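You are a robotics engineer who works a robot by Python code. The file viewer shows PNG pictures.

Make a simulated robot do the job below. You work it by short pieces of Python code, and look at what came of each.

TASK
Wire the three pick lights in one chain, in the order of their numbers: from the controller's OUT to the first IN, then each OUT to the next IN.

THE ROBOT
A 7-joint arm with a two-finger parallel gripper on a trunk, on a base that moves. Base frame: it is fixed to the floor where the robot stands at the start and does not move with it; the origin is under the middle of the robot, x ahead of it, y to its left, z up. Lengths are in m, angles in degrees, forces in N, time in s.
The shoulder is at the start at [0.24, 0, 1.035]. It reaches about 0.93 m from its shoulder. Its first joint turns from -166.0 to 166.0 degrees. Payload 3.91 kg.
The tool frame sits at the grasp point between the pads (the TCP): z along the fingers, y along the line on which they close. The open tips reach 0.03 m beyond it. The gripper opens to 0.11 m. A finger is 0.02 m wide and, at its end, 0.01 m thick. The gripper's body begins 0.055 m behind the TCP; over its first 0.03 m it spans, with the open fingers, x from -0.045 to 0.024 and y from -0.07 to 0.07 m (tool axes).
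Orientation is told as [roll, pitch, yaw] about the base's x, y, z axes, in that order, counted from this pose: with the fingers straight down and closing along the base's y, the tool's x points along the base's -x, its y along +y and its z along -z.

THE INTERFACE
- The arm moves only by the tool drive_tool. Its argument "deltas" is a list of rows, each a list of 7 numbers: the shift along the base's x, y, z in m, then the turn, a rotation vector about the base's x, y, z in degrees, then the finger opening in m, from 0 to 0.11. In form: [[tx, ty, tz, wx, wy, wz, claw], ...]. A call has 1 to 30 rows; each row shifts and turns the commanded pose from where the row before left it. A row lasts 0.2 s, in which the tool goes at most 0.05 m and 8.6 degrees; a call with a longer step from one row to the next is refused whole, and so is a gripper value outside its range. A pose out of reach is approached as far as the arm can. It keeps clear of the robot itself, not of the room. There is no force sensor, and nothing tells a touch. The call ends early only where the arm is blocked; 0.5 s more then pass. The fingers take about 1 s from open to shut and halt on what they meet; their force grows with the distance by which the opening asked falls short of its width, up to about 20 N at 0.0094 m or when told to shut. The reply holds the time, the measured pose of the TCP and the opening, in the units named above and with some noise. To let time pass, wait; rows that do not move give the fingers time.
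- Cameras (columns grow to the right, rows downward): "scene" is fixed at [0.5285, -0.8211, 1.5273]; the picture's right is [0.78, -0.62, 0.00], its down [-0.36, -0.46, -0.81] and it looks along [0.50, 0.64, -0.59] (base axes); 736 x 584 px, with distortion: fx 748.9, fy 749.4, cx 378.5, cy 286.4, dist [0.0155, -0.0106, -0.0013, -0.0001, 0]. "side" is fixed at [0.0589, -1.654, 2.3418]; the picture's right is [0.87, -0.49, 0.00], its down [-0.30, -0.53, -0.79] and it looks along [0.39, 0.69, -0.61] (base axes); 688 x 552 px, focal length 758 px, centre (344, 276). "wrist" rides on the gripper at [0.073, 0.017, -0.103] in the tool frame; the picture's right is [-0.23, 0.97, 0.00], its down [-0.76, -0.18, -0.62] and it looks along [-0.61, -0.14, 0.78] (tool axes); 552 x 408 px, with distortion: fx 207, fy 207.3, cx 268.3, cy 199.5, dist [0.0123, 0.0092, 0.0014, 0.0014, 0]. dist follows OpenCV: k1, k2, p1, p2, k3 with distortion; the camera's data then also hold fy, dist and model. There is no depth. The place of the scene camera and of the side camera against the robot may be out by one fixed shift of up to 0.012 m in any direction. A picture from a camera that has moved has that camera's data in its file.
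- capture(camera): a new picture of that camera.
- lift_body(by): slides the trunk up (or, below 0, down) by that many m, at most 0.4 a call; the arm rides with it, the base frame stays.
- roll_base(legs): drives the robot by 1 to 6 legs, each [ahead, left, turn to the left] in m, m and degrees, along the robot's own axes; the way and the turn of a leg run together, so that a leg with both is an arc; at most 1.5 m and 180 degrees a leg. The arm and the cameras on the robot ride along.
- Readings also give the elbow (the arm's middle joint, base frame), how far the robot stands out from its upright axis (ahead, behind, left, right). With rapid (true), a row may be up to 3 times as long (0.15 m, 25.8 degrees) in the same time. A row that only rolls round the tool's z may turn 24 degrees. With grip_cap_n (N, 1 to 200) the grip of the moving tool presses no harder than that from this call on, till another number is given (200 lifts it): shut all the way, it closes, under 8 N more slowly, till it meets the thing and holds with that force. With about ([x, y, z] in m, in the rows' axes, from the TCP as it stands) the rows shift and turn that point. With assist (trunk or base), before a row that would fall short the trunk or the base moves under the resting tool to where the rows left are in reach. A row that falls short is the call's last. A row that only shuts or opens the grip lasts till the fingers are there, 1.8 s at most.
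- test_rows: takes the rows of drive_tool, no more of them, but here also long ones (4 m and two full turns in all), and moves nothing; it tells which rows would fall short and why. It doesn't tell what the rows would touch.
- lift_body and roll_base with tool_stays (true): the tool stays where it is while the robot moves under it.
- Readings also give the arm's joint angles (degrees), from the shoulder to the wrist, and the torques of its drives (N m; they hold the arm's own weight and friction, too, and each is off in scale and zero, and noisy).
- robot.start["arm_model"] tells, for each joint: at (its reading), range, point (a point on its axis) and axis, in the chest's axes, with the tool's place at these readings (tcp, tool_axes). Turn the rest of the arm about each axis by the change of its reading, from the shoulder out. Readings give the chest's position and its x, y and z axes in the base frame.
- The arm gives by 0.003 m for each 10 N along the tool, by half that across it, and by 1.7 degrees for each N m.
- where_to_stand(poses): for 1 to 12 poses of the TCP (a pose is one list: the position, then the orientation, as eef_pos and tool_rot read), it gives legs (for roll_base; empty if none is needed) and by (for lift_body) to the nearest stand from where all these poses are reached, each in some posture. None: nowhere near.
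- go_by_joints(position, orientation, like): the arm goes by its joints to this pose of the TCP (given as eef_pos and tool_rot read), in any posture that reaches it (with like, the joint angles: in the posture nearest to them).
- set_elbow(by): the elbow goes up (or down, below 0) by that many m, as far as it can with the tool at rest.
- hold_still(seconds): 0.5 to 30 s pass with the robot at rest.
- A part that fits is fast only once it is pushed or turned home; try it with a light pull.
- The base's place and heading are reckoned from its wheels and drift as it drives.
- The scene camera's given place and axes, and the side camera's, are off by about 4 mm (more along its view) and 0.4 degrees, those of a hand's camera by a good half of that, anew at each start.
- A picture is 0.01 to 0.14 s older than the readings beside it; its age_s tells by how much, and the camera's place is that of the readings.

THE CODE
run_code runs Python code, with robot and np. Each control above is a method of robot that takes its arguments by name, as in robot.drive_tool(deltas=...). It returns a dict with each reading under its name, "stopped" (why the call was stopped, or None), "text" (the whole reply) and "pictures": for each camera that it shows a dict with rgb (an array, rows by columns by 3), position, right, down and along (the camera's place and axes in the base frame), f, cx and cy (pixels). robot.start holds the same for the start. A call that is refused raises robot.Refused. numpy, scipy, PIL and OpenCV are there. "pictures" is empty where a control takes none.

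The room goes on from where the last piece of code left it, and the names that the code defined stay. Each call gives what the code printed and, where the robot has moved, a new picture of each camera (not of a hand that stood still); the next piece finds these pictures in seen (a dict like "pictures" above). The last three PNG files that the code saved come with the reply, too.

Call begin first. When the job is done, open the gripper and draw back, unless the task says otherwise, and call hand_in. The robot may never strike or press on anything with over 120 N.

Request:
begin()

```text
The code runs in /workdir/runs/start0.
time_s: 0.0
eef_pos: [0.663, 0.0693, 1.0235]
tool_rot: [0.0, 0.0, 0.0]
gripper_width: 0.11
joint angles: [48.3, 103.8, -70.0, 110.2, -69.6, 103.3, -113.3]
joint torques: [0.83, 15.54, 7.97, -1.17, 0.16, -0.04, -0.12]
elbow: [0.4951, -0.2358, 1.1342]
trunk travel left (down, up): [-0.55, 0.132]
robot x, y, heading: [-0.0004, 0.0017, 0.1]
stands out: [0.711, 0.34, 0.34, 0.34]
chest position: [0.1397, -0.0005, 1.0348]
chest axes: [[1.0, 0.0, 0.0], [0.0, 1.0, 0.0], [0.0, 0.0, 1.0]]
at 0 s; pictures: scene, wrist, side
```

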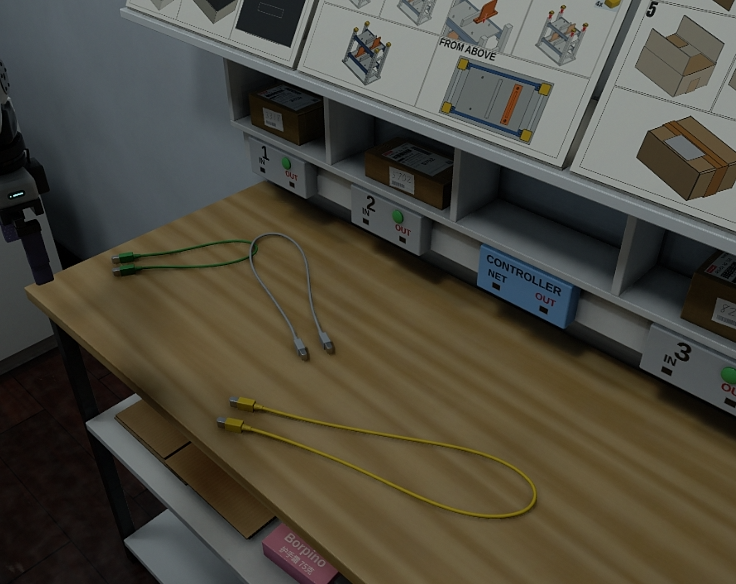

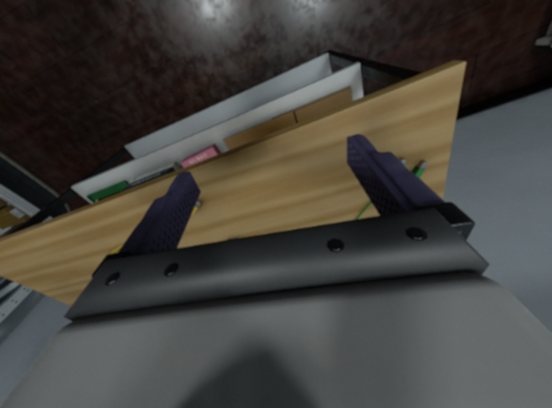

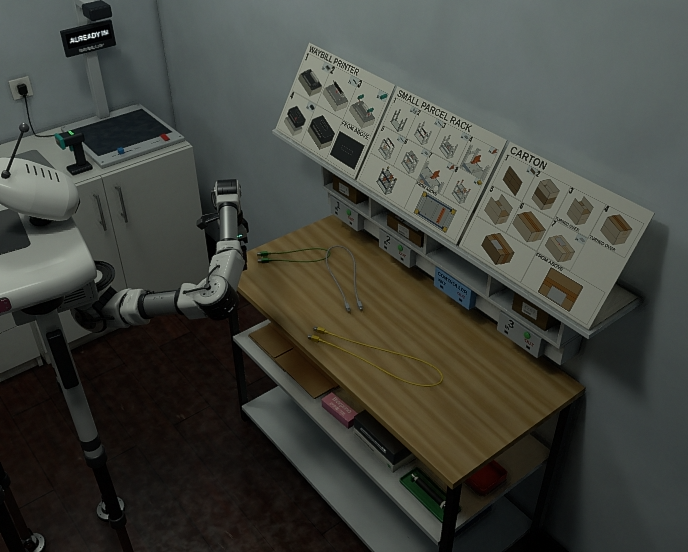

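```python
import json, cv2
from PIL import Image
s=robot.start
for k,v in s.items():
    if k!='pictures': print(k, v)
for k,v in s['pictures'].items():
    print(k,{a:b for a,b in v.items() if a!='rgb'}, v['rgb'].shape)
def up(img,box,f,name,gain=1.6):
    x0,y0,x1,y1=box
    c=img[y0:y1,x0:x1]
    c=cv2.resize(c,None,fx=f,fy=f,interpolation=cv2.INTER_CUBIC)
    c=np.clip(c.astype(float)*gain,0,255).astype(np.uint8)
    Image.fromarray(c).save(name)
sc=s['pictures']['scene']['rgb']
up(sc,(80,120,440,380),3,'a.png')
up(sc,(420,200,736,440),3,'b.png')
up(s['pictures']['side']['rgb'],(220,150,620,500),3,'c.png')
```

```text
stopped None
text time_s: 0.0
eef_pos: [0.663, 0.0693, 1.0235]
tool_rot: [0.0, 0.0, 0.0]
gripper_width: 0.11
joint angles: [48.3, 103.8, -70.0, 110.2, -69.6, 103.3, -113.3]
joint torques: [0.83, 15.54, 7.97, -1.17, 0.16, -0.04, -0.12]
elbow: [0.4951, -0.2358, 1.1342]
trunk travel left (down, up): [-0.55, 0.132]
robot x, y, heading: [-0.0004, 0.0017, 0.1]
stands out: [0.711, 0.34, 0.34, 0.34]
chest position: [0.1397, -0.0005, 1.0348]
chest axes: [[1.0, 0.0, 0.0], [0.0, 1.0, 0.0], [0.0, 0.0, 1.0]]
time_s 0.0
eef_pos [0.663, 0.0693, 1.0235]
tool_rot [0.0, 0.0, 0.0]
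gripper_width 0.11
joint angles [48.3, 103.8, -70.0, 110.2, -69.6, 103.3, -113.3]
joint torques [0.83, 15.54, 7.97, -1.17, 0.16, -0.04, -0.12]
elbow [0.4951, -0.2358, 1.1342]
trunk travel left (down, up) [-0.55, 0.132]
robot x, y, heading [-0.0004, 0.0017, 0.1]
stands out [0.711, 0.34, 0.34, 0.34]
chest position [0.1397, -0.0005, 1.0348]
chest axes [[1.0, 0.0, 0.0], [0.0, 1.0, 0.0], [0.0, 0.0, 1.0]]
arm_model {'at': [48.31, 103.85, -69.99, 110.18, -69.6, 103.26, -113.27], 'range': [[-164.0, 164.0], [-66.0, 124.0], [-147.0, 147.0], [2.0, 147.0], [-164.0, 164.0], [-115.0, 115.0], [-172.0, 172.0]], 'point': [[0.1, 0.0, 0.1], [0.1, 0.0, 0.0], [0.1697, -0.0783, 0.0258], [0.3553, -0.2368, 0.0979], [0.4289, -0.1495, 0.1363], [0.5231, 0.0694, 0.1924], [0.5231, 0.0694, 0.1224]], 'axis': [[0.0, 0.0, -1.0], [-0.7467, -0.6651, 0.0], [0.6458, -0.725, 0.2393], [-0.4051, -0.0597, 0.9123], [0.3846, 0.8941, 0.2293], [-0.9186, 0.3952, 0.0], [0.0, 0.0, -1.0]], 'slides': [False, False, False, False, False, False, False], 'tcp': [0.523, 0.0694, -0.0126], 'tool_axes': [[-1.0, 0.0, 0.0], [0.0, 1.0, 0.0], [0.0, 0.0, -1.0]]}
scene {'position': array([ 0.5285, -0.8211,  1.5273]), 'right': array([ 0.7844, -0.6203,  0.    ]), 'down': array([-0.3642, -0.4605, -0.8095]), 'along': array([ 0.5022,  0.635 , -0.5871]), 'f': 748.9, 'cx': 378.5, 'cy': 286.4, 'fy': 749.4, 'dist': array([ 0.0155, -0.0106, -0.0013, -0.0001,  0.    ]), 'model': 'radial', 'age_s': 0.096} (584, 736, 3)
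wrist {'position': array([0.5903, 0.0861, 1.1235]), 'right': array([2.279e-01, 9.736e-01, 3.000e-04]), 'down': array([ 0.7615, -0.1784,  0.6232]), 'along': array([ 0.6068, -0.1418, -0.7821]), 'f': 207.0, 'cx': 268.3, 'cy': 199.5, 'fy': 207.3, 'dist': array([0.0123, 0.0092, 0.0014, 0.0014, 0.    ]), 'model': 'radial', 'age_s': 0.122} (408, 552, 3)
side {'position': array([ 0.0589, -1.654 ,  2.3418]), 'right': array([ 0.869 , -0.4948,  0.    ]), 'down': array([-0.304 , -0.5338, -0.7891]), 'along': array([ 0.3904,  0.6857, -0.6143]), 'f': 758.3, 'cx': 344.0, 'cy': 276.0, 'age_s': 0.121} (552, 688, 3)
at 0 s; pictures: a.png, b.png, c.png
```

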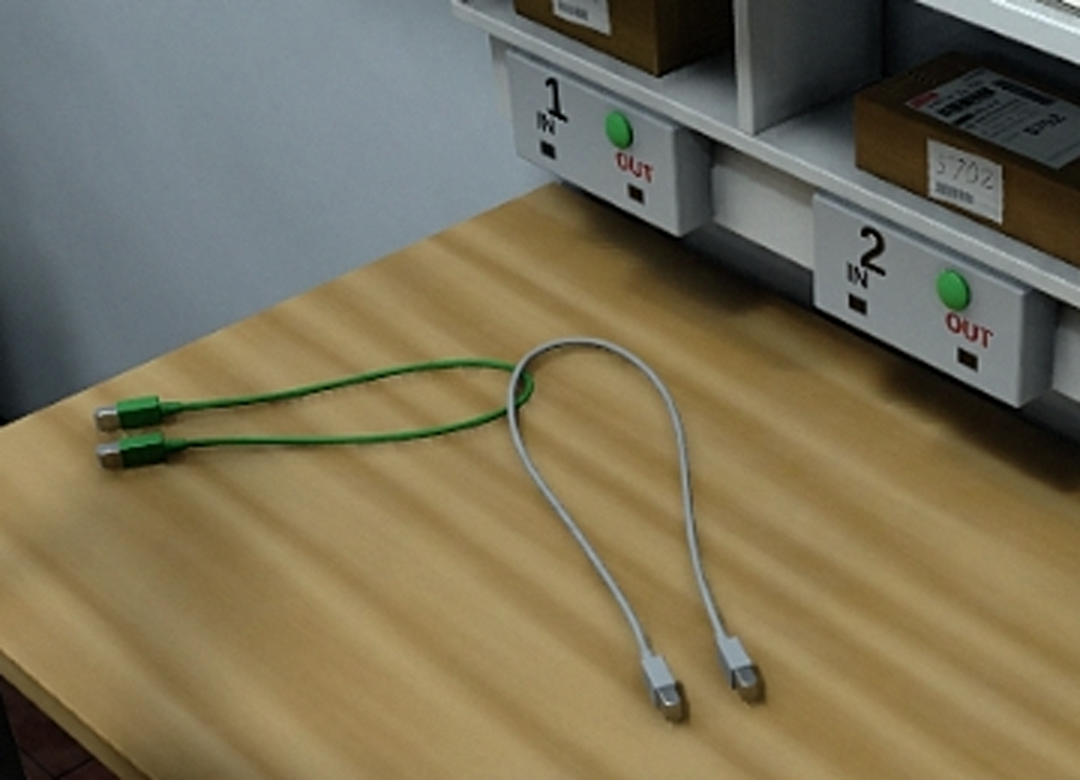

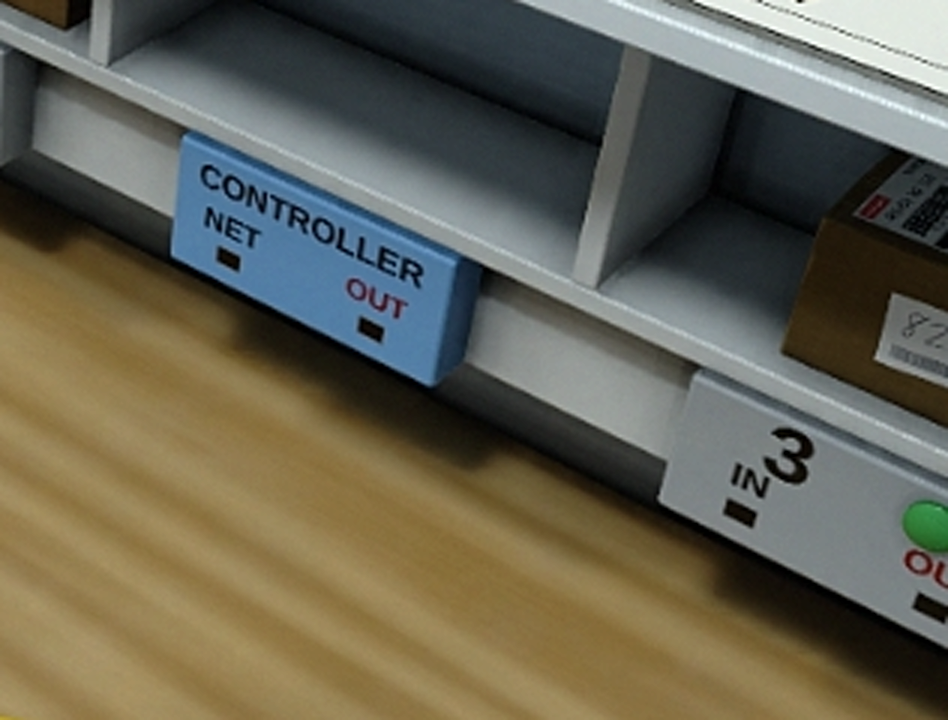

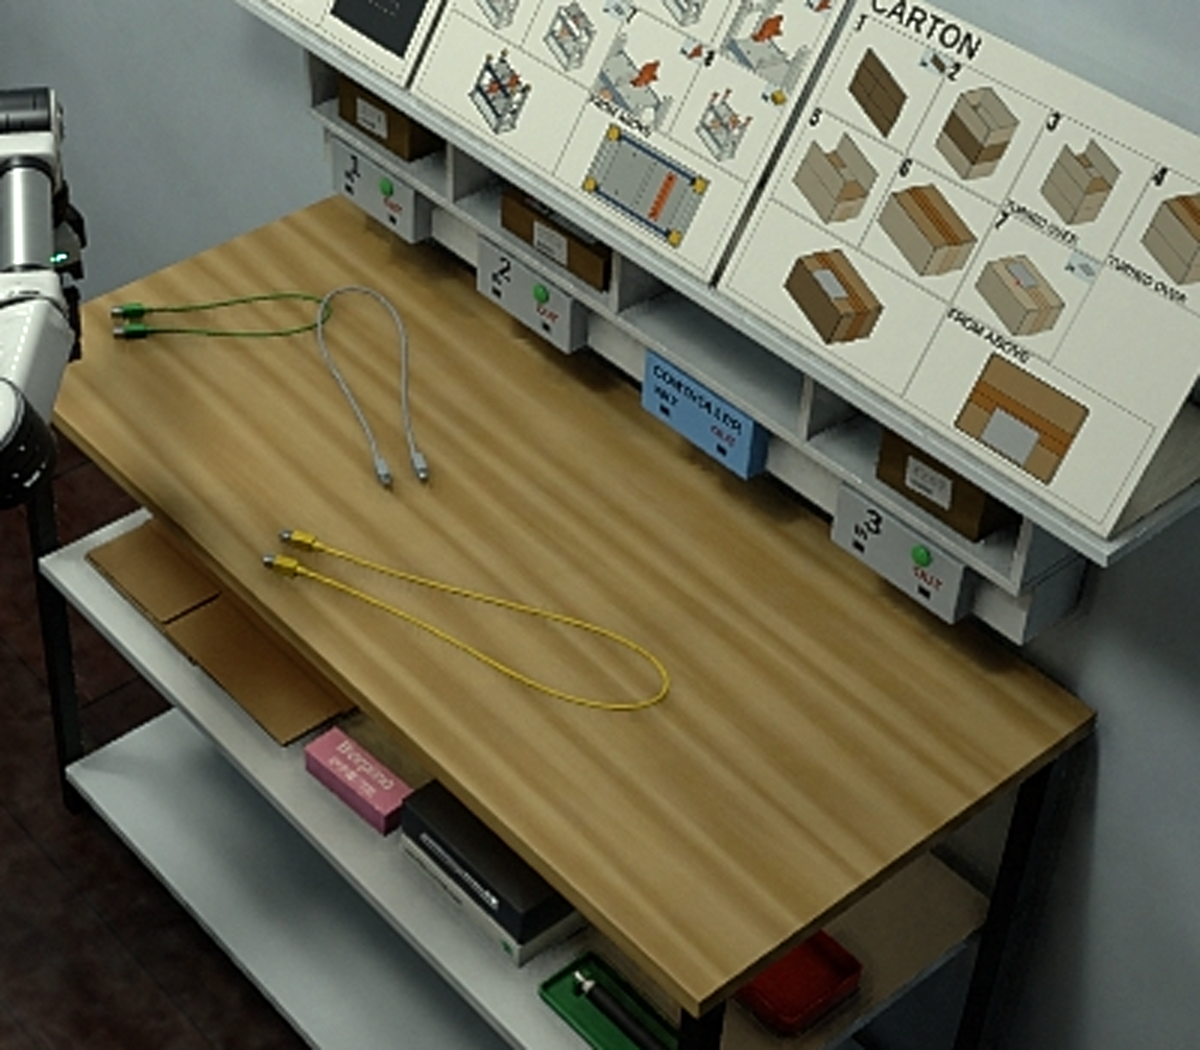

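```python
from scipy.spatial.transform import Rotation as Rot
np.set_printoptions(precision=4,suppress=True,linewidth=150)
def Kd(c):
    K=np.array([[c['f'],0,c['cx']],[0,c.get('fy',c['f']),c['cy']],[0,0,1.]])
    d=np.array(c.get('dist',np.zeros(5)),float)
    return K,d
def Rc(c): return np.array([c['right'],c['down'],c['along']],float)
def ray(c,uv):
    K,d=Kd(c)
    p=cv2.undistortPoints(np.array([[uv]],float),K,d)[0,0]
    v=Rc(c).T@np.array([p[0],p[1],1]); return np.array(c['position'],float),v/np.linalg.norm(v)
def proj(c,P):
    K,d=Kd(c); P=np.atleast_2d(np.array(P,float))
    q=(P-np.array(c['position']))@Rc(c).T
    uv,_=cv2.projectPoints(q,np.zeros(3),np.zeros(3),K,d)
    return uv[:,0,:] if len(P)>1 else uv[0,0]
def tri(obs):
    A=np.zeros((3,3));b=np.zeros(3)
    for c,uv in obs:
        o,v=ray(c,uv);M=np.eye(3)-np.outer(v,v);A+=M;b+=M@o
    P=np.linalg.solve(A,b)
    return P,[float(np.round(np.linalg.norm(proj(c,P)-uv),1)) for c,uv in obs]
def onz(c,uv,z):
    o,v=ray(c,uv);return o+v*(z-o[2])/v[2]
S0=s['pictures']['scene'];D0=s['pictures']['side']
A=lambda x,y:(80+(x+.5)/3-.5,120+(y+.5)/3-.5)
B=lambda x,y:(420+(x+.5)/3-.5,200+(y+.5)/3-.5)
C=lambda x,y:(220+(x+.5)/3-.5,150+(y+.5)/3-.5)
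pts={'1in':(A(547,150),C(348,188)),'1out':(A(636,193),C(393,219)),'2in':(A(857,303),C(497,293)),'2out':(A(967,358),C(546,327)),
'net':(B(229,260),C(665,410)),'cout':(B(371,329),C(722,449)),'3in':(B(741,514),C(859,546)),'3out':(B(931,607),C(925,591)),
'g1':(A(105,418),C(117,312)),'g2':(A(108,456),C(120,332)),'gr1':(A(670,703),C(386,480)),'gr2':(A(747,683),C(423,475)),
'y1':((234,401),C(286,537)),'y2':((222,422),C(270,562)),'corner_bl':(A(555,183),C(337,196))}
for k,(a,b) in pts.items(): print(k,*tri([(S0,a),(D0,b)]))
```

```text
1in [1.1484 0.3187 0.8727] [0.1, 0.1]
1out [1.1614 0.2355 0.873 ] [0.0, 0.0]
2in [1.1882 0.0508 0.8728] [0.7, 0.4]
2out [ 1.1985 -0.033   0.875 ] [1.4, 0.7]
net [ 1.2131 -0.2302  0.8885] [3.0, 1.4]
cout [ 1.2226 -0.3127  0.8919] [3.3, 1.6]
3in [ 1.2447 -0.4959  0.8957] [4.1, 1.8]
3out [ 1.2577 -0.5744  0.8953] [4.6, 2.0]
g1 [0.8467 0.3279 0.7925] [1.5, 0.8]
g2 [0.833  0.29   0.7927] [1.8, 0.9]
gr1 [ 0.8324 -0.3145  1.0199] [3.4, 1.3]
gr2 [ 1.0023 -0.1018  0.7964] [2.4, 1.1]
y1 [ 0.8171 -0.1499  0.8321] [1.2, 0.5]
y2 [ 0.7869 -0.1731  0.8312] [1.0, 0.4]
corner_bl [1.1872 0.4003 0.8022] [4.1, 2.2]
at 0 s; pictures: none, as the robot has not moved
```

```python
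def plen(c,uvs,z):
    P=np.array([onz(c,u,z) for u in uvs]);return np.linalg.norm(np.diff(P,axis=0),axis=1).sum(),P
for z in (0.77,0.79):
  g=[A(*p) for p in [(95,418),(180,407),(300,392),(400,370),(460,362),(515,368),(532,385),(515,408),(450,428),(380,438),(280,440),(180,444),(98,457)]]
  gr=[A(*p) for p in [(673,715),(645,650),(600,560),(545,490),(515,435),(515,380),(540,350),(580,341),(630,355),(670,400),(685,470),(692,550),(720,635),(750,695)]]
  y=[(229,400),(260,408),(330,426),(400,437),(460,448),(505,462),(530,482),(535,497),(520,512),(490,517),(450,510),(400,490),(330,457),(250,429),(217,421)]
  for n,u in (('g',g),('gr',gr),('y',y)):
    L,P=plen(S0,u,z);print(z,n,round(L,3),P[0],P[1],P[-2],P[-1])
  print('corners',onz(S0,(25,288),z),onz(S0,(353,583),z),onz(D0,C(700,1003),z),onz(D0,C(1095,715),z),onz(D0,C(337,196),z),onz(S0,A(555,183),z))
W0=s['pictures']['wrist']
print(tri([(S0,(25,288)),(W0,(466,61))]))
print(tri([(S0,A(105,418)),(W0,(423,164))]))
```

```text
0.77 g 0.554 [0.8492 0.3638 0.77  ] [0.8943 0.3435 0.77  ] [0.8778 0.3061 0.77  ] [0.8343 0.3231 0.77  ]
0.77 gr 0.78 [ 0.9723 -0.0772  0.77  ] [ 0.9894 -0.0252  0.77  ] [ 1.0274 -0.0394  0.77  ] [ 1.0118 -0.0888  0.77  ]
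0.77 y 0.924 [ 0.8384 -0.0861  0.77  ] [ 0.8648 -0.1271  0.77  ] [ 0.8334 -0.1531  0.77  ] [ 0.8053 -0.1119  0.77  ]
corners [0.6984 0.3691 0.77  ] [ 0.8052 -0.4255  0.77  ] [ 0.8761 -0.7682  0.77  ] [ 1.3951 -0.6866  0.77  ] [1.2035 0.4476 0.77  ] [1.2239 0.4501 0.77  ]
0.79 g 0.539 [0.8407 0.3325 0.79  ] [0.8847 0.3127 0.79  ] [0.8685 0.2763 0.79  ] [0.8263 0.2929 0.79  ]
0.79 gr 0.759 [ 0.9606 -0.0969  0.79  ] [ 0.9772 -0.0462  0.79  ] [ 1.0142 -0.0601  0.79  ] [ 0.9991 -0.1082  0.79  ]
0.79 y 0.899 [ 0.8303 -0.1055  0.79  ] [ 0.8559 -0.1454  0.79  ] [ 0.8253 -0.1707  0.79  ] [ 0.798  -0.1306  0.79  ]
corners [0.694  0.3377 0.79  ] [ 0.7979 -0.4359  0.79  ] [ 0.8657 -0.7795  0.79  ] [ 1.3781 -0.6989  0.79  ] [1.1889 0.4208 0.79  ] [1.2056 0.4165 0.79  ]
(array([0.6873, 0.3326, 0.7911]), [4.0, 5.5])
(array([0.838 , 0.3164, 0.7929]), [3.5, 3.5])
at 0 s; pictures: none, as the robot has not moved
```

```python
R0=np.diag([-1.,1,-1])
def Rof(rpy): return Rot.from_euler('xyz',rpy,degrees=True).as_matrix()@R0
def rpyof(R): return Rot.from_matrix(R@R0.T).as_euler('xyz',degrees=True)
st={'last':s,'grip':0.11,'p':np.array(s['eef_pos']),'R':Rof(s['tool_rot'])}
def note(r,sync=False):
    st['last']=r
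    if sync or r.get('stopped'):
        st['p']=np.array(r['eef_pos']);st['R']=Rof(r['tool_rot'])
    return r
def show(r=None):
    r=r or st['last']
    print('t',r['time_s'],'pos',r['eef_pos'],'rot',r['tool_rot'],'w',r['gripper_width'],'q',r['joint angles'],'stop',r['stopped'])
def rows_to(p,R,g=None,step=0.03,astep=6,p0=None,Rs=None):
    p0=st['p'] if p0 is None else p0; Rs=st['R'] if Rs is None else Rs
    g=st['grip'] if g is None else g
    d=np.array(p,float)-p0; w=Rot.from_matrix(R@Rs.T).as_rotvec(degrees=True)
    n=int(max(1,np.ceil(np.linalg.norm(d)/step-1e-9),np.ceil(np.linalg.norm(w)/astep-1e-9)))
    return [[*map(float,d/n),*map(float,w/n),float(g)] for _ in range(n)]
def drive(rows,**kw):
    r=None
    for i in range(0,len(rows),30):
        ch=rows[i:i+30]
        r=robot.drive_tool(deltas=ch,**kw)
        for x in ch:
            st['p']=st['p']+np.array(x[:3]);st['R']=Rot.from_rotvec(x[3:6],degrees=True).as_matrix()@st['R'];st['grip']=x[6]
        note(r)
        if r['stopped']:
            print('STOPPED',r['stopped']);break
    return r
def move(p=None,rpy=None,g=None,step=0.03,astep=6,R=None,**kw):
    p=st['p'] if p is None else p
    if R is None: R=st['R'] if rpy is None else Rof(rpy)
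    return drive(rows_to(p,R,g,step,astep),**kw)
def test(p,rpy):
    return robot.test_rows(deltas=rows_to(p,Rof(rpy),step=0.2,astep=20))['text']
print(test([0.68,0.0,1.05],[0,-50,8]))
r=move([0.68,0.0,1.05],[0,-50,8]);print(r['text']);print(r['pictures'].keys())
```

```text
every row is in reach
time_s: 2.3
eef_pos: [0.6796, 0.001, 1.0507]
tool_rot: [0.1, -50.1, 8.0]
gripper_width: 0.11
joint angles: [74.4, 96.5, -63.6, 138.7, -108.7, 76.2, -118.8]
joint torques: [1.28, 12.28, 6.91, -1.72, -0.53, -0.44, -0.16]
elbow: [0.3647, -0.335, 1.0925]
joints allow a turn about the tool's z of: [310.0, -50.0]
trunk travel left (down, up): [-0.55, 0.132]
robot x, y, heading: [-0.0004, 0.0017, 0.1]
stands out: [0.718, 0.34, 0.34, 0.398]
chest position: [0.1396, -0.0013, 1.0367]
chest axes: [[1.0, 0.0, 0.0], [0.0, 1.0, -0.0001], [0.0, 0.0001, 1.0]]
dict_keys([])
at 2 s; pictures: scene, wrist, side
```

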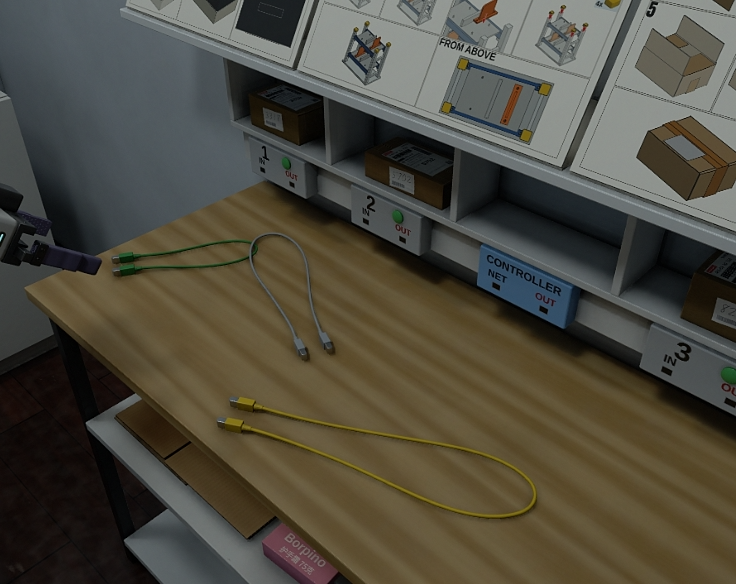

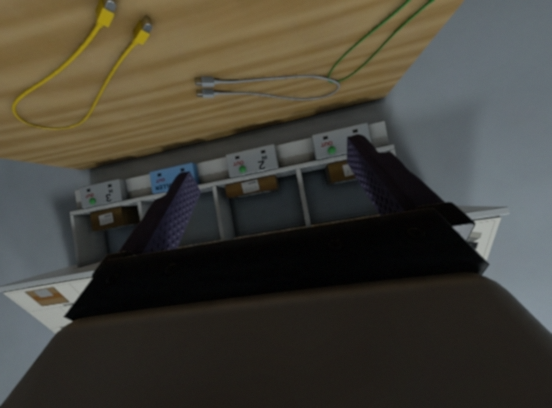

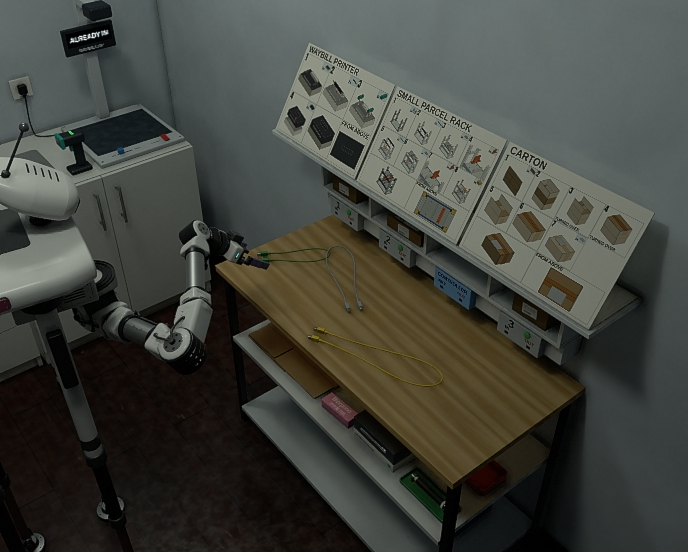

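```python
W1=seen['wrist']
print({a:b for a,b in W1.items() if a!='rgb'})
up(W1['rgb'],(60,100,420,240),4,'a.png',1.5)
print('shelf L',tri([(S0,(121,12)),(W1,(509,211))]))
print('shelf R',tri([(D0,C(1107,555)),(W1,(0,290))]))
print('btn1',tri([(S0,A(619,130)),(W1,(331,151))]))
print('btn2',tri([(S0,A(953,290)),(W1,(243,168))]))
print('btn3',tri([(S0,B(928,526)),(W1,(92,201))]))
print('y1',tri([(S0,(234,401)),(W1,(147,24))]))
print('y2',tri([(S0,(222,422)),(W1,(111,3))]))
```

```text
{'position': array([ 0.5526, -0.0003,  1.0596]), 'right': array([0.0096, 0.9847, 0.174 ]), 'down': array([ 0.0347, -0.1741,  0.9841]), 'along': array([ 0.9993, -0.0035, -0.0359]), 'f': 207.0, 'cx': 268.3, 'cy': 199.5, 'fy': 207.3, 'dist': array([0.0123, 0.0092, 0.0014, 0.0014, 0.    ]), 'model': 'radial', 'age_s': 0.116}
shelf L (array([0.9985, 0.4816, 1.1524]), [0.0, 0.0])
shelf R (array([ 1.1834, -0.8124,  1.1619]), [2.3, 2.4])
btn1 (array([1.13  , 0.1953, 0.9381]), [1.6, 0.9])
btn2 (array([ 1.1687, -0.059 ,  0.9345]), [2.3, 1.2])
btn3 (array([ 1.2346, -0.5727,  0.9402]), [2.1, 0.8])
y1 (array([ 0.8284, -0.119 ,  0.7931]), [3.7, 5.6])
y2 (array([ 0.7971, -0.1425,  0.7929]), [3.3, 6.0])
at 2 s; pictures: a.png
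```

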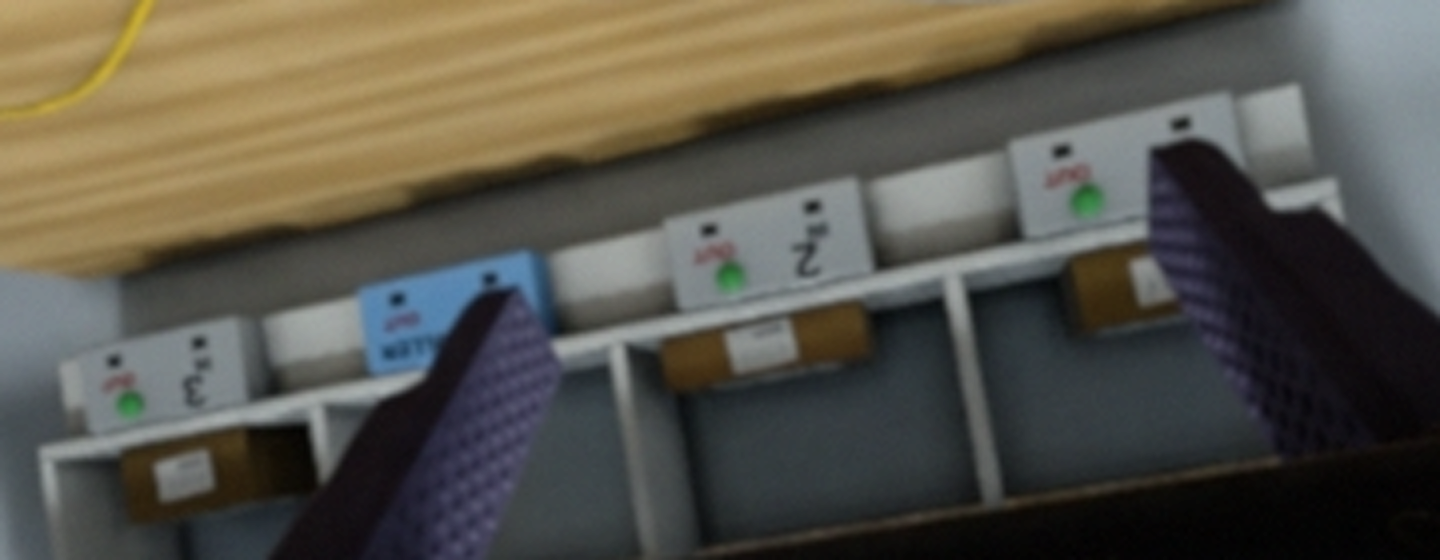

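```python
E=lambda x,y:(60+(x+.5)/4-.5,100+(y+.5)/4-.5)
wp={'1in':(1181,124),'1out':(1061,151),'2in':(812,207),'2out':(709,230),'net':(490,279),'cout':(397,299),'3in':(199,343),'3out':(114,360)}
port0={}
for k,u in wp.items():
    P,e=tri([(S0,pts[k][0]),(W1,E(*u))]);port0[k]=P;print(k,P,e)
PP=np.array(list(port0.values()));print(np.degrees(np.arctan(-np.polyfit(PP[:,1],PP[:,0],1)[0])))
```

```text
1in [1.1221 0.268  0.897 ] [2.3, 1.5]
1out [1.1334 0.1873 0.8978] [2.5, 1.5]
2in [1.1574 0.0076 0.8991] [2.5, 1.4]
2out [ 1.1684 -0.0714  0.8993] [2.5, 1.3]
net [ 1.1934 -0.2496  0.8996] [2.0, 1.0]
cout [ 1.2041 -0.3284  0.9002] [2.5, 1.2]
3in [ 1.2285 -0.5051  0.901 ] [2.2, 1.0]
3out [ 1.2394 -0.5827  0.9008] [2.9, 1.2]
7.846634585834354
at 2 s; pictures: none, as the robot has not moved
```

```python
r=move([0.62,0.0,1.03],[0,-10,0]);show()
r=robot.roll_base(legs=[[0,0,8],[0.267,-0.282,0]]);note(r,True);print(r['text'])
```

```text
t 4.2 pos [0.6199, 0.0004, 1.0278] rot [0.0, -10.0, -0.2] w 0.11 q [66.9, 105.6, -64.5, 124.9, -71.3, 96.1, -116.9] stop None
time_s: 7.7
eef_pos: [0.9114, -0.1482, 1.0278]
tool_rot: [0.1, -10.1, 8.1]
gripper_width: 0.11
joint angles: [66.9, 105.5, -64.5, 125.0, -71.3, 96.1, -116.9]
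joint torques: [0.89, 13.5, 7.0, -1.96, -0.08, -0.12, -0.07]
elbow: [0.7421, -0.4783, 1.1478]
trunk travel left (down, up): [-0.551, 0.131]
robot x, y, heading: [0.2969, -0.2393, 8.2]
stands out: [0.653, 0.34, 0.34, 0.368]
chest position: [0.437, -0.2165, 1.0374]
chest axes: [[0.9897, 0.1431, 0.0005], [-0.1431, 0.9897, -0.0005], [-0.0006, 0.0004, 1.0]]
at 8 s; pictures: scene, wrist, side
```

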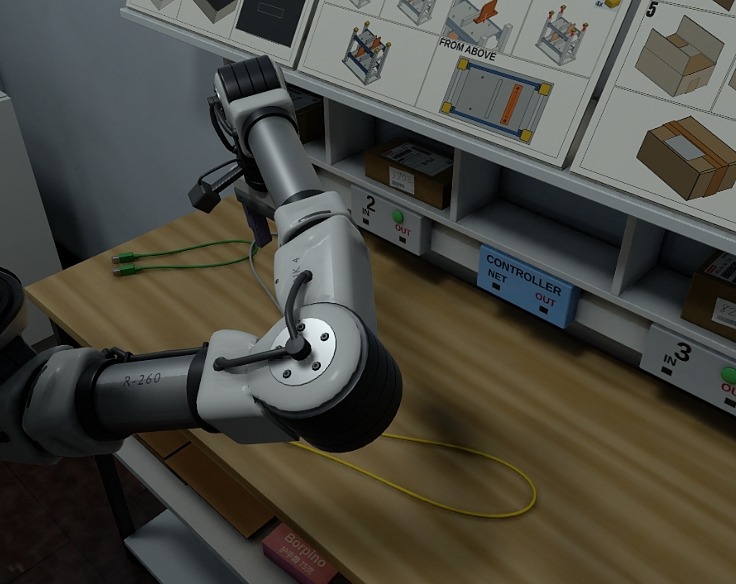

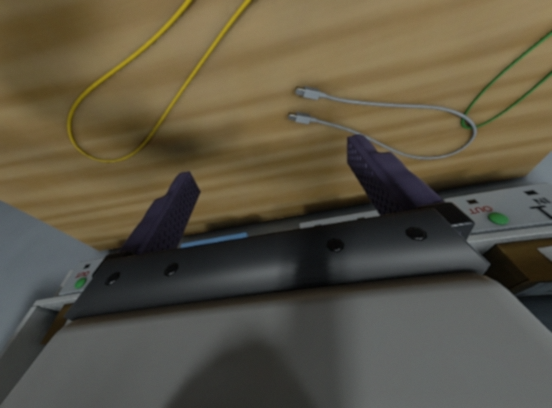

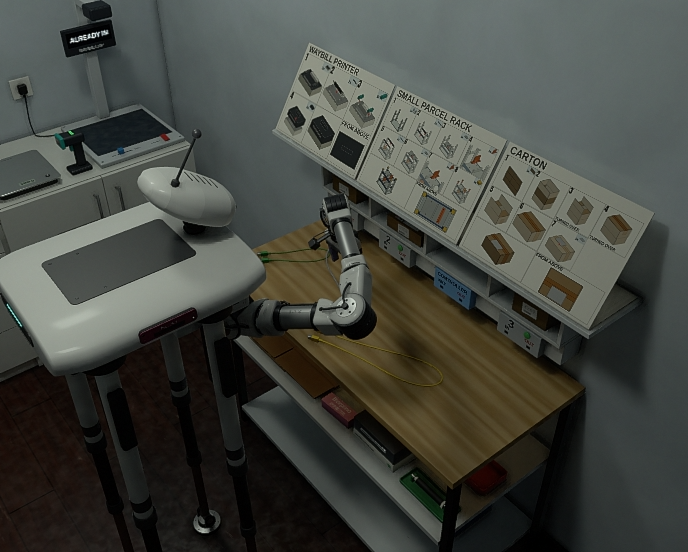

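```python
H=8.0
n=np.array([np.cos(np.radians(H)),np.sin(np.radians(H)),0]);l=np.array([-n[1],n[0],0]);ez=np.array([0,0,1.])
p=port0['cout']-0.11*n+0.02*ez
print(test(p,[0,-35,H]))
r=move(p-0.1*n+0.03*ez,[0,-35,H]);r=move(p,[0,-35,H]);print(r['text'])
def cap(cam='wrist'):
    r=robot.capture(camera=cam);return r['pictures'][cam]
w=cap();print({a:b for a,b in w.items() if a!='rgb'})
def crop(c,uv,hw,f,name=None,gain=1.3,rot=False,hh=None):
    hh=hh or hw
    x0=int(round(uv[0]))-hw;y0=int(round(uv[1]))-hh
    M=np.array([[f,0,-(x0-.5)*f-.5],[0,f,-(y0-.5)*f-.5]],float)
    im=cv2.warpAffine(c['rgb'],M,(2*hw*f,2*hh*f),flags=cv2.INTER_CUBIC)
    im=np.clip(im.astype(float)*gain,0,255).astype(np.uint8)
    if name: Image.fromarray(im).save(name)
    return im,(x0,y0,f)
print(crop(w,proj(w,port0['cout']),70,6,'a.png')[1])
```

```text
every row is in reach
time_s: 11.5
eef_pos: [1.0969, -0.3424, 0.9212]
tool_rot: [0.2, -34.6, 7.9]
gripper_width: 0.11
joint angles: [81.0, 82.9, -77.9, 109.5, -108.7, 72.7, -151.8]
joint torques: [1.0, 17.71, 9.28, 0.99, -0.21, -0.55, -0.15]
elbow: [0.6766, -0.5365, 1.0057]
joints allow a turn about the tool's z of: [350.0, -20.0]
trunk travel left (down, up): [-0.551, 0.131]
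robot x, y, heading: [0.2973, -0.2396, 8.2]
stands out: [0.8, 0.34, 0.34, 0.418]
chest position: [0.4385, -0.2165, 1.0433]
chest axes: [[0.9897, 0.143, 0.0001], [-0.143, 0.9897, 0.0], [-0.0001, 0.0, 1.0]]
{'position': array([ 0.9772, -0.3424,  0.9633]), 'right': array([0.0495, 0.9898, 0.1335]), 'down': array([ 0.2918, -0.1422,  0.9459]), 'along': array([ 0.9552, -0.0078, -0.2958]), 'f': 207.0, 'cx': 268.3, 'cy': 199.5, 'fy': 207.3, 'dist': array([0.0123, 0.0092, 0.0014, 0.0014, 0.    ]), 'model': 'radial', 'age_s': 0.12}
(213, 133, 6)
at 11 s; pictures: scene, wrist, side, a.png
```

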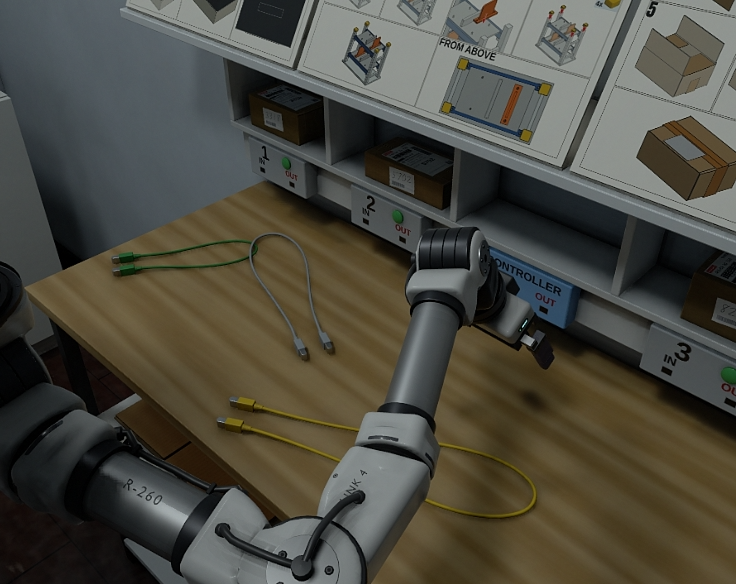

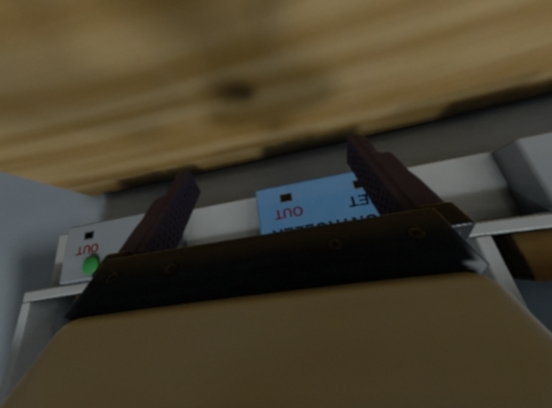

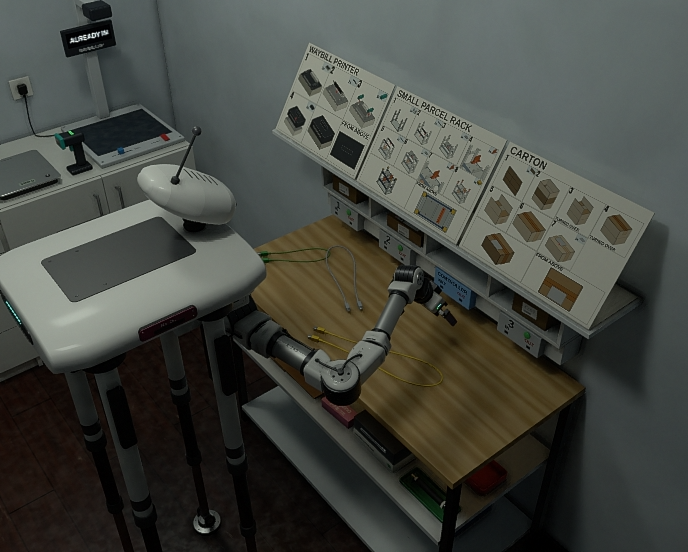

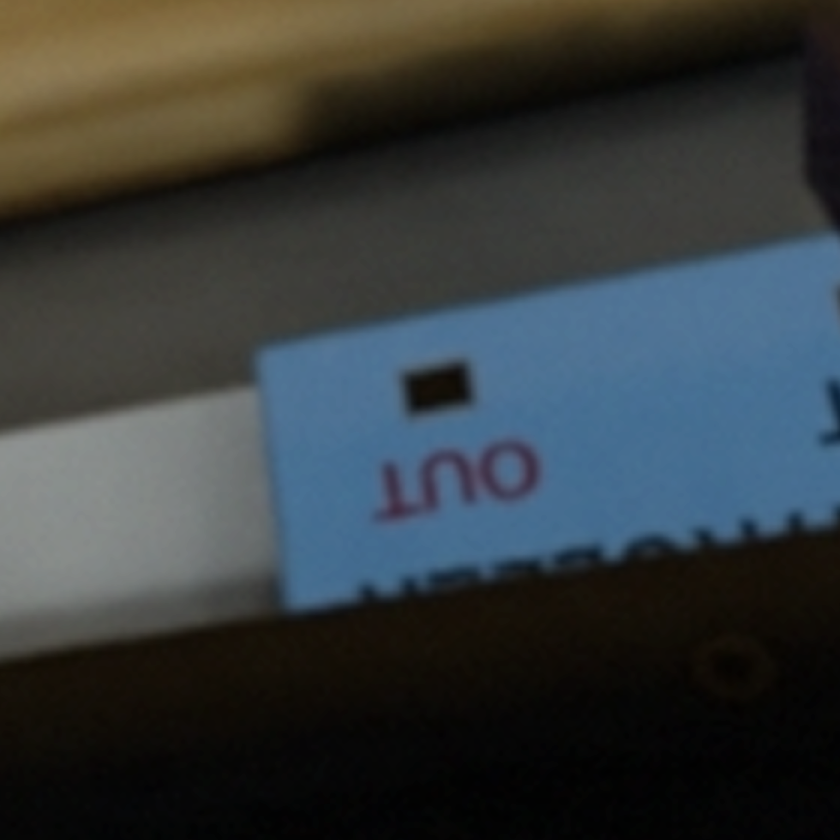

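```python
for i in range(6):
    r=robot.capture(camera='wrist');c=r['pictures']['wrist']
    print(r['time_s'],r.get('eef_pos'),r.get('tool_rot'),c['position'],c['along'],r.get('joint angles'),r.get('joint torques'))
print(r.keys())
AM=s['arm_model'];q0=np.array(AM['at']);AX=np.array(AM['axis']);AX/=np.linalg.norm(AX,axis=1)[:,None];PT=np.array(AM['point']);RG=np.array(AM['range'])
def fk(q,chest=None,full=False):
    if chest is None: chest=(np.array(st['last']['chest position']),np.array(st['last']['chest axes']).T)
    R=chest[1].copy();t=chest[0].copy();J=[];ax=[]
    for i in range(7):
        J.append(R@PT[i]+t);ax.append(R@AX[i])
        Ri=Rot.from_rotvec(AX[i]*np.radians(q[i]-q0[i])).as_matrix()
        t=t+R@(PT[i]-Ri@PT[i]);R=R@Ri
    p=R@np.array(AM['tcp'])+t;Rt=R@np.array(AM['tool_axes']).T
    return (p,Rt,np.array(J),np.array(ax)) if full else (p,Rt)
p,R=fk(st['last']['joint angles']);print(p,rpyof(R))
```

```text
Traceback (most recent call last):
  File "code9", line 4, in <module>
    print(r['time_s'],r.get('eef_pos'),r.get('tool_rot'),c['position'],c['along'],r.get('joint angles'),r.get('joint torques'))
          ~^^^^^^^^^^
KeyError: 'time_s'
at 11 s; pictures: none, as the robot has not moved
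```

```python
print(r.keys(),r['text'])
for i in range(6):
    r=robot.hold_still(seconds=0.5);c=cap()
    print(r['time_s'],r.get('eef_pos'),r.get('tool_rot'),c['position'],c['along'],r.get('joint angles'),r.get('joint torques'))
AM=s['arm_model'];q0=np.array(AM['at']);AX=np.array(AM['axis']);AX/=np.linalg.norm(AX,axis=1)[:,None];PT=np.array(AM['point']);RG=np.array(AM['range'])
def fk(q,chest=None,full=False):
    if chest is None: chest=(np.array(st['last']['chest position']),np.array(st['last']['chest axes']).T)
    R=chest[1].copy();t=chest[0].copy();J=[];ax=[]
    for i in range(7):
        J.append(R@PT[i]+t);ax.append(R@AX[i])
        Ri=Rot.from_rotvec(AX[i]*np.radians(q[i]-q0[i])).as_matrix()
        t=t+R@(PT[i]-Ri@PT[i]);R=R@Ri
    p=R@np.array(AM['tcp'])+t;Rt=R@np.array(AM['tool_axes']).T
    return (p,Rt,np.array(J),np.array(ax)) if full else (p,Rt)
p,R=fk(st['last']['joint angles']);print(p,rpyof(R)); print(st['p'],rpyof(st['R']))
```

```text
dict_keys(['stopped', 'text', 'taken', 'pictures']) taken
12.0 [1.097, -0.3428, 0.9214] [0.1, -34.9, 7.9] [ 0.9768 -0.3428  0.9634] [ 0.9552 -0.0081 -0.2958] [81.0, 82.9, -77.9, 109.5, -108.8, 72.7, -151.8] [1.01, 16.68, 9.04, 1.62, -0.13, -0.51, -0.11]
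12.5 [1.097, -0.3427, 0.9214] [0.2, -34.9, 7.9] [ 0.9767 -0.3428  0.9634] [ 0.9552 -0.008  -0.2959] [81.0, 82.9, -77.9, 109.5, -108.8, 72.7, -151.8] [0.71, 17.2, 9.24, 1.19, -0.11, -0.5, -0.13]
13.0 [1.097, -0.3427, 0.9214] [0.2, -34.9, 7.9] [ 0.9767 -0.3428  0.9634] [ 0.9552 -0.008  -0.2958] [81.0, 82.9, -77.9, 109.5, -108.8, 72.7, -151.8] [0.74, 17.37, 9.31, 1.41, -0.13, -0.47, -0.12]
13.5 [1.097, -0.3427, 0.9214] [0.2, -34.9, 7.9] [ 0.9767 -0.3428  0.9634] [ 0.9552 -0.008  -0.2959] [81.0, 82.9, -77.9, 109.5, -108.8, 72.7, -151.8] [0.88, 17.22, 8.99, 1.54, -0.12, -0.49, -0.09]
14.0 [1.097, -0.3427, 0.9214] [0.2, -34.9, 7.9] [ 0.9767 -0.3428  0.9634] [ 0.9552 -0.008  -0.2958] [81.0, 82.9, -77.9, 109.5, -108.8, 72.7, -151.8] [0.95, 17.04, 9.14, 1.52, -0.14, -0.47, -0.12]
14.5 [1.097, -0.3427, 0.9214] [0.2, -34.9, 7.9] [ 0.9767 -0.3428  0.9634] [ 0.9552 -0.008  -0.2958] [81.0, 82.9, -77.9, 109.5, -108.8, 72.7, -151.8] [0.87, 17.01, 9.08, 1.51, -0.13, -0.5, -0.1]
[ 1.0973 -0.3419  0.9216] [  0.2423 -34.7948   7.8852]
[ 1.0951 -0.3437  0.9202] [  0. -35.   8.]
at 15 s; pictures: scene, wrist, side
```

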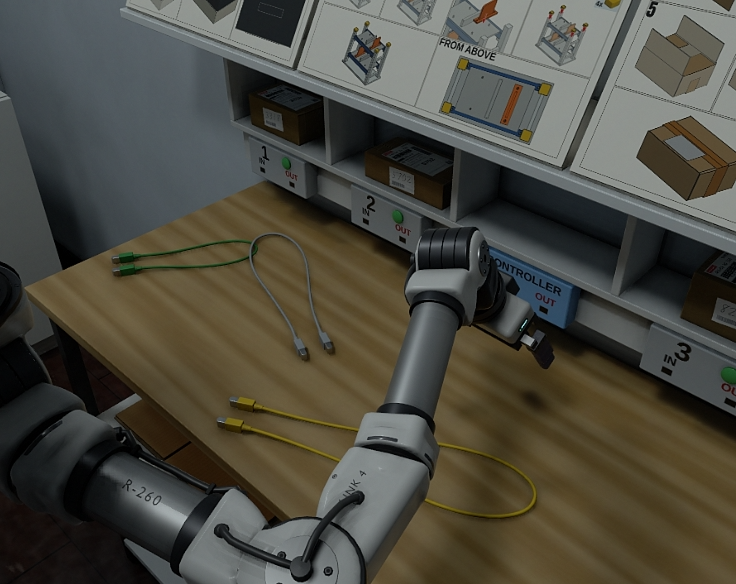

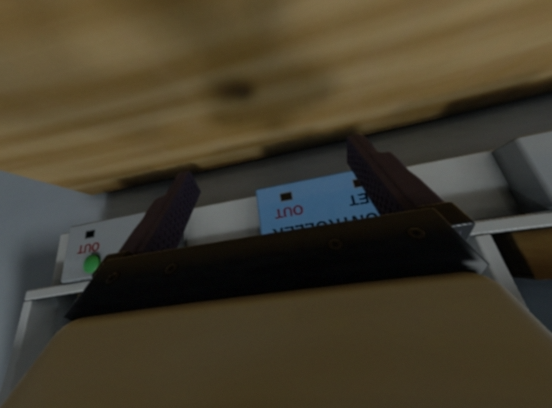

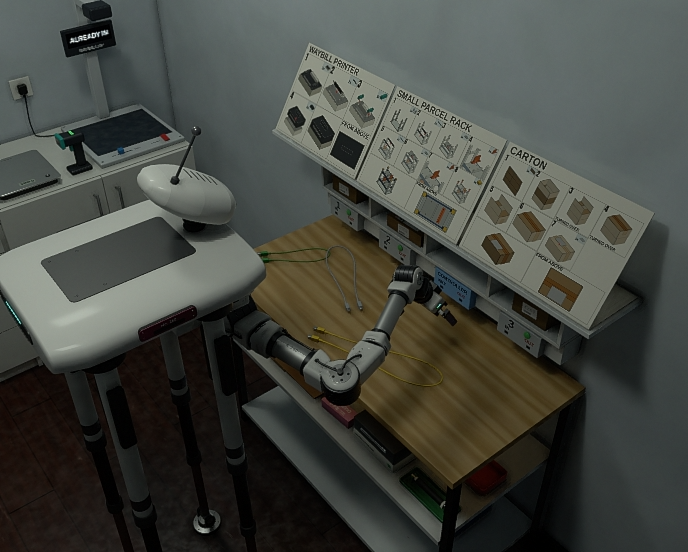

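```python
from scipy.optimize import least_squares
def chest_at(dz=0,dn=0,dl=0):
    return (np.array(st['last']['chest position'])+dz*ez+dn*n+dl*l,np.array(st['last']['chest axes']).T)
def ik(p,R,qs,chest=None,margin=3,it=60):
    q=np.array(qs,float)
    for _ in range(it):
        pp,RR,J,ax=fk(q,chest,True)
        e=np.r_[p-pp,0.3*Rot.from_matrix(R@RR.T).as_rotvec()]
        if np.linalg.norm(e)<2e-4: break
        Jm=np.vstack([np.cross(ax,pp-J).T,0.3*ax.T])
        dq=Jm.T@np.linalg.solve(Jm@Jm.T+1e-4*np.eye(6),e)
        dq=np.degrees(dq);dq*=min(1,20/np.abs(dq).max())
        q=np.clip(q+dq,RG[:,0]+margin,RG[:,1]-margin)
    return q,np.linalg.norm(e)
def sols(p,rpy,chest,N=25,seed=0):
    rng=np.random.default_rng(seed);out=[]
    for _ in range(N):
        qs=rng.uniform(RG[:,0],RG[:,1]);qs[0]=rng.uniform(-110,110);qs[1]=rng.uniform(50,120)
        q,e=ik(np.array(p),Rof(rpy),qs,chest,it=30)
        if e<1e-3:
            el=fk(q,chest,True)[2][3];out.append((q,el))
    return out
ch=chest_at(0.12)
for name,p,rpy in [('cout',port0['cout']-0.04*n+0.02*ez,[0,-35,8]),('y1',[0.84,-0.13,0.82],[0,-35,122]),('g1',[0.86,0.32,0.82],[0,-35,156])]:
    print(name)
    for q,el in sorted(sols(p,rpy,ch),key=lambda x:x[0][0]): print('  ',np.round(q),el)
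```

```text
cout
   [-23.  89. 100.  95. 127.  72.  99.] [ 0.8632 -0.0455  1.1496]
   [-23.  90. 101.  95. 126.  71.  98.] [ 0.864  -0.0467  1.1572]
   [-20. 101. 112.  95. 119.  61.  91.] [ 0.8676 -0.0653  1.2192]
   [-18. 105. 116.  95. -64. -58. -91.] [ 0.8676 -0.0766  1.2412]
   [-17.  52.  61.  95. -20. -95. -51.] [ 0.8164 -0.1073  0.9535]
   [-16.  51.  61.  95. -20. -95. -51.] [ 0.8158 -0.1088  0.952 ]
   [-16.  51.  60.  95. 161.  95. 130.] [ 0.8142 -0.1124  0.9483]
   [ -8.  43.  46.  95. -10. -98. -41.] [ 0.7986 -0.151   0.9183]
   [  9.  36.  21.  95.   4. -98. -28.] [ 0.7755 -0.2169  0.8914]
   [  63.  111. -123.   95.  -95.   26. -139.] [ 0.7596 -0.4655  1.2735]
   [  68.  101. -112.   95.   78.  -37.   37.] [ 0.7432 -0.4945  1.2189]
   [ 70.  62. -75.  95.  52. -73.  18.] [ 0.7181 -0.4721  1.004 ]
   [ 73.  76. -88.  95.  62. -61.  26.] [ 0.7201 -0.5023  1.0772]
y1
   [ -91.  -32.   87.  123.   74. -112.  -76.] [ 0.6017 -0.3812  0.8556]
   [ -51.   79.  113.  123.  -74. -112.  169.] [0.7437 0.0826 1.0785]
   [-48.  84. 116. 123. 102. 106. -13.] [0.76   0.0785 1.1131]
   [-46.  89. 119. 123.  99. 101. -14.] [0.7722 0.0719 1.1396]
   [  48.  116. -144.  123.  161.  -27. -117.] [ 0.811  -0.3996  1.294 ]
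   [  49.  115. -143.  123.  -22.   27.   66.] [ 0.8085 -0.4055  1.2898]
   [  74.   84. -116.  123.  106.  -59.  -75.] [ 0.7135 -0.5135  1.1089]
   [  79.   71. -109.  123.   97.  -72.  -72.] [ 0.6778 -0.5095  1.034 ]
   [  89.   35.  -95.  123.   76. -109.  -75.] [ 0.6058 -0.3979  0.8669]
g1
   [-65.  90. 122.  58.  95.  90.  38.] [0.6713 0.1332 1.143 ]
   [-65.  90. 123.  58.  94.  89.  38.] [0.6726 0.1328 1.145 ]
   [-57.  98. 144.  58.  74.  78.  39.] [0.7085 0.1157 1.1863]
   [ -38.   46.   -4.   58. -141.  111.   84.] [0.7325 0.0018 0.9371]
   [ -22.   98. -144.   58.   -5.   59.   69.] [ 0.837  -0.0008  1.1863]
   [ -20.   96. -139.   58.  -12.   59.   72.] [ 0.8438 -0.0104  1.177 ]
   [ -18.   94. -133.   58.  -19.   60.   75.] [ 0.8497 -0.0196  1.1665]
   [ -18.   94. -133.   58.  161.  -60. -104.] [ 0.8499 -0.02    1.1659]
   [ -15.   56.  -57.   58. -100.   93.   95.] [ 0.812  -0.0545  0.9799]
   [-10.  67. -79.  58. 100. -82. -85.] [ 0.8432 -0.0653  1.0268]
   [-10.  68. -81.  58. 102. -81. -85.] [ 0.8456 -0.0657  1.0319]
   [-10.  76. -96.  58. 117. -73. -88.] [ 0.8582 -0.0623  1.0717]
at 15 s; pictures: none, as the robot has not moved
```

```python
r=move([0.88,-0.20,0.97],[0,-35,8]);show()
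r=robot.lift_body(by=0.11);note(r,True);print(r['text'])
qq,e=ik(np.array([0.86,-0.10,1.05]),Rof([0,-35,8]),[73,85,-95,130,80,-70,40]);print(qq,e,fk(qq,full=True)[2][3])
r=robot.go_by_joints(position=[0.86,-0.10,1.05],orientation=[0,-35,8],like=[float(x) for x in qq]);note(r,True);print(r['text'])
```

```text
t 16.6 pos [0.9095, -0.2153, 0.9652] rot [0.1, -34.9, 7.9] w 0.11 q [86.4, 87.8, -68.4, 146.6, -103.3, 86.0, -120.5] stop None
time_s: 18.5
eef_pos: [0.9108, -0.2173, 1.0748]
tool_rot: [0.2, -34.9, 7.9]
gripper_width: 0.11
joint angles: [86.5, 87.1, -69.2, 146.8, -104.3, 86.0, -120.7]
joint torques: [0.36, 13.01, 6.8, -0.78, -0.28, -0.27, -0.1]
elbow: [0.6449, -0.5509, 1.1505]
trunk travel left (down, up): [-0.668, 0.014]
robot x, y, heading: [0.2973, -0.2397, 8.2]
stands out: [0.632, 0.34, 0.34, 0.425]
chest position: [0.4383, -0.2177, 1.1539]
chest axes: [[0.9897, 0.143, -0.0001], [-0.143, 0.9897, 0.0], [0.0002, 0.0, 1.0]]
[ 65.6003  98.7325 -75.3905 144.      71.8842 -88.508   90.6834] 0.08589753102832383 [ 0.7571 -0.4835  1.2173]
Traceback (most recent call last):
  File "code12", line 5, in <module>
    r=robot.go_by_joints(position=[0.86,-0.10,1.05],orientation=[0,-35,8],like=[float(x) for x in qq]);note(r,True);print(r['text'])
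Refused: it found no way there; nothing moved
at 18 s; pictures: scene, wrist, side
```

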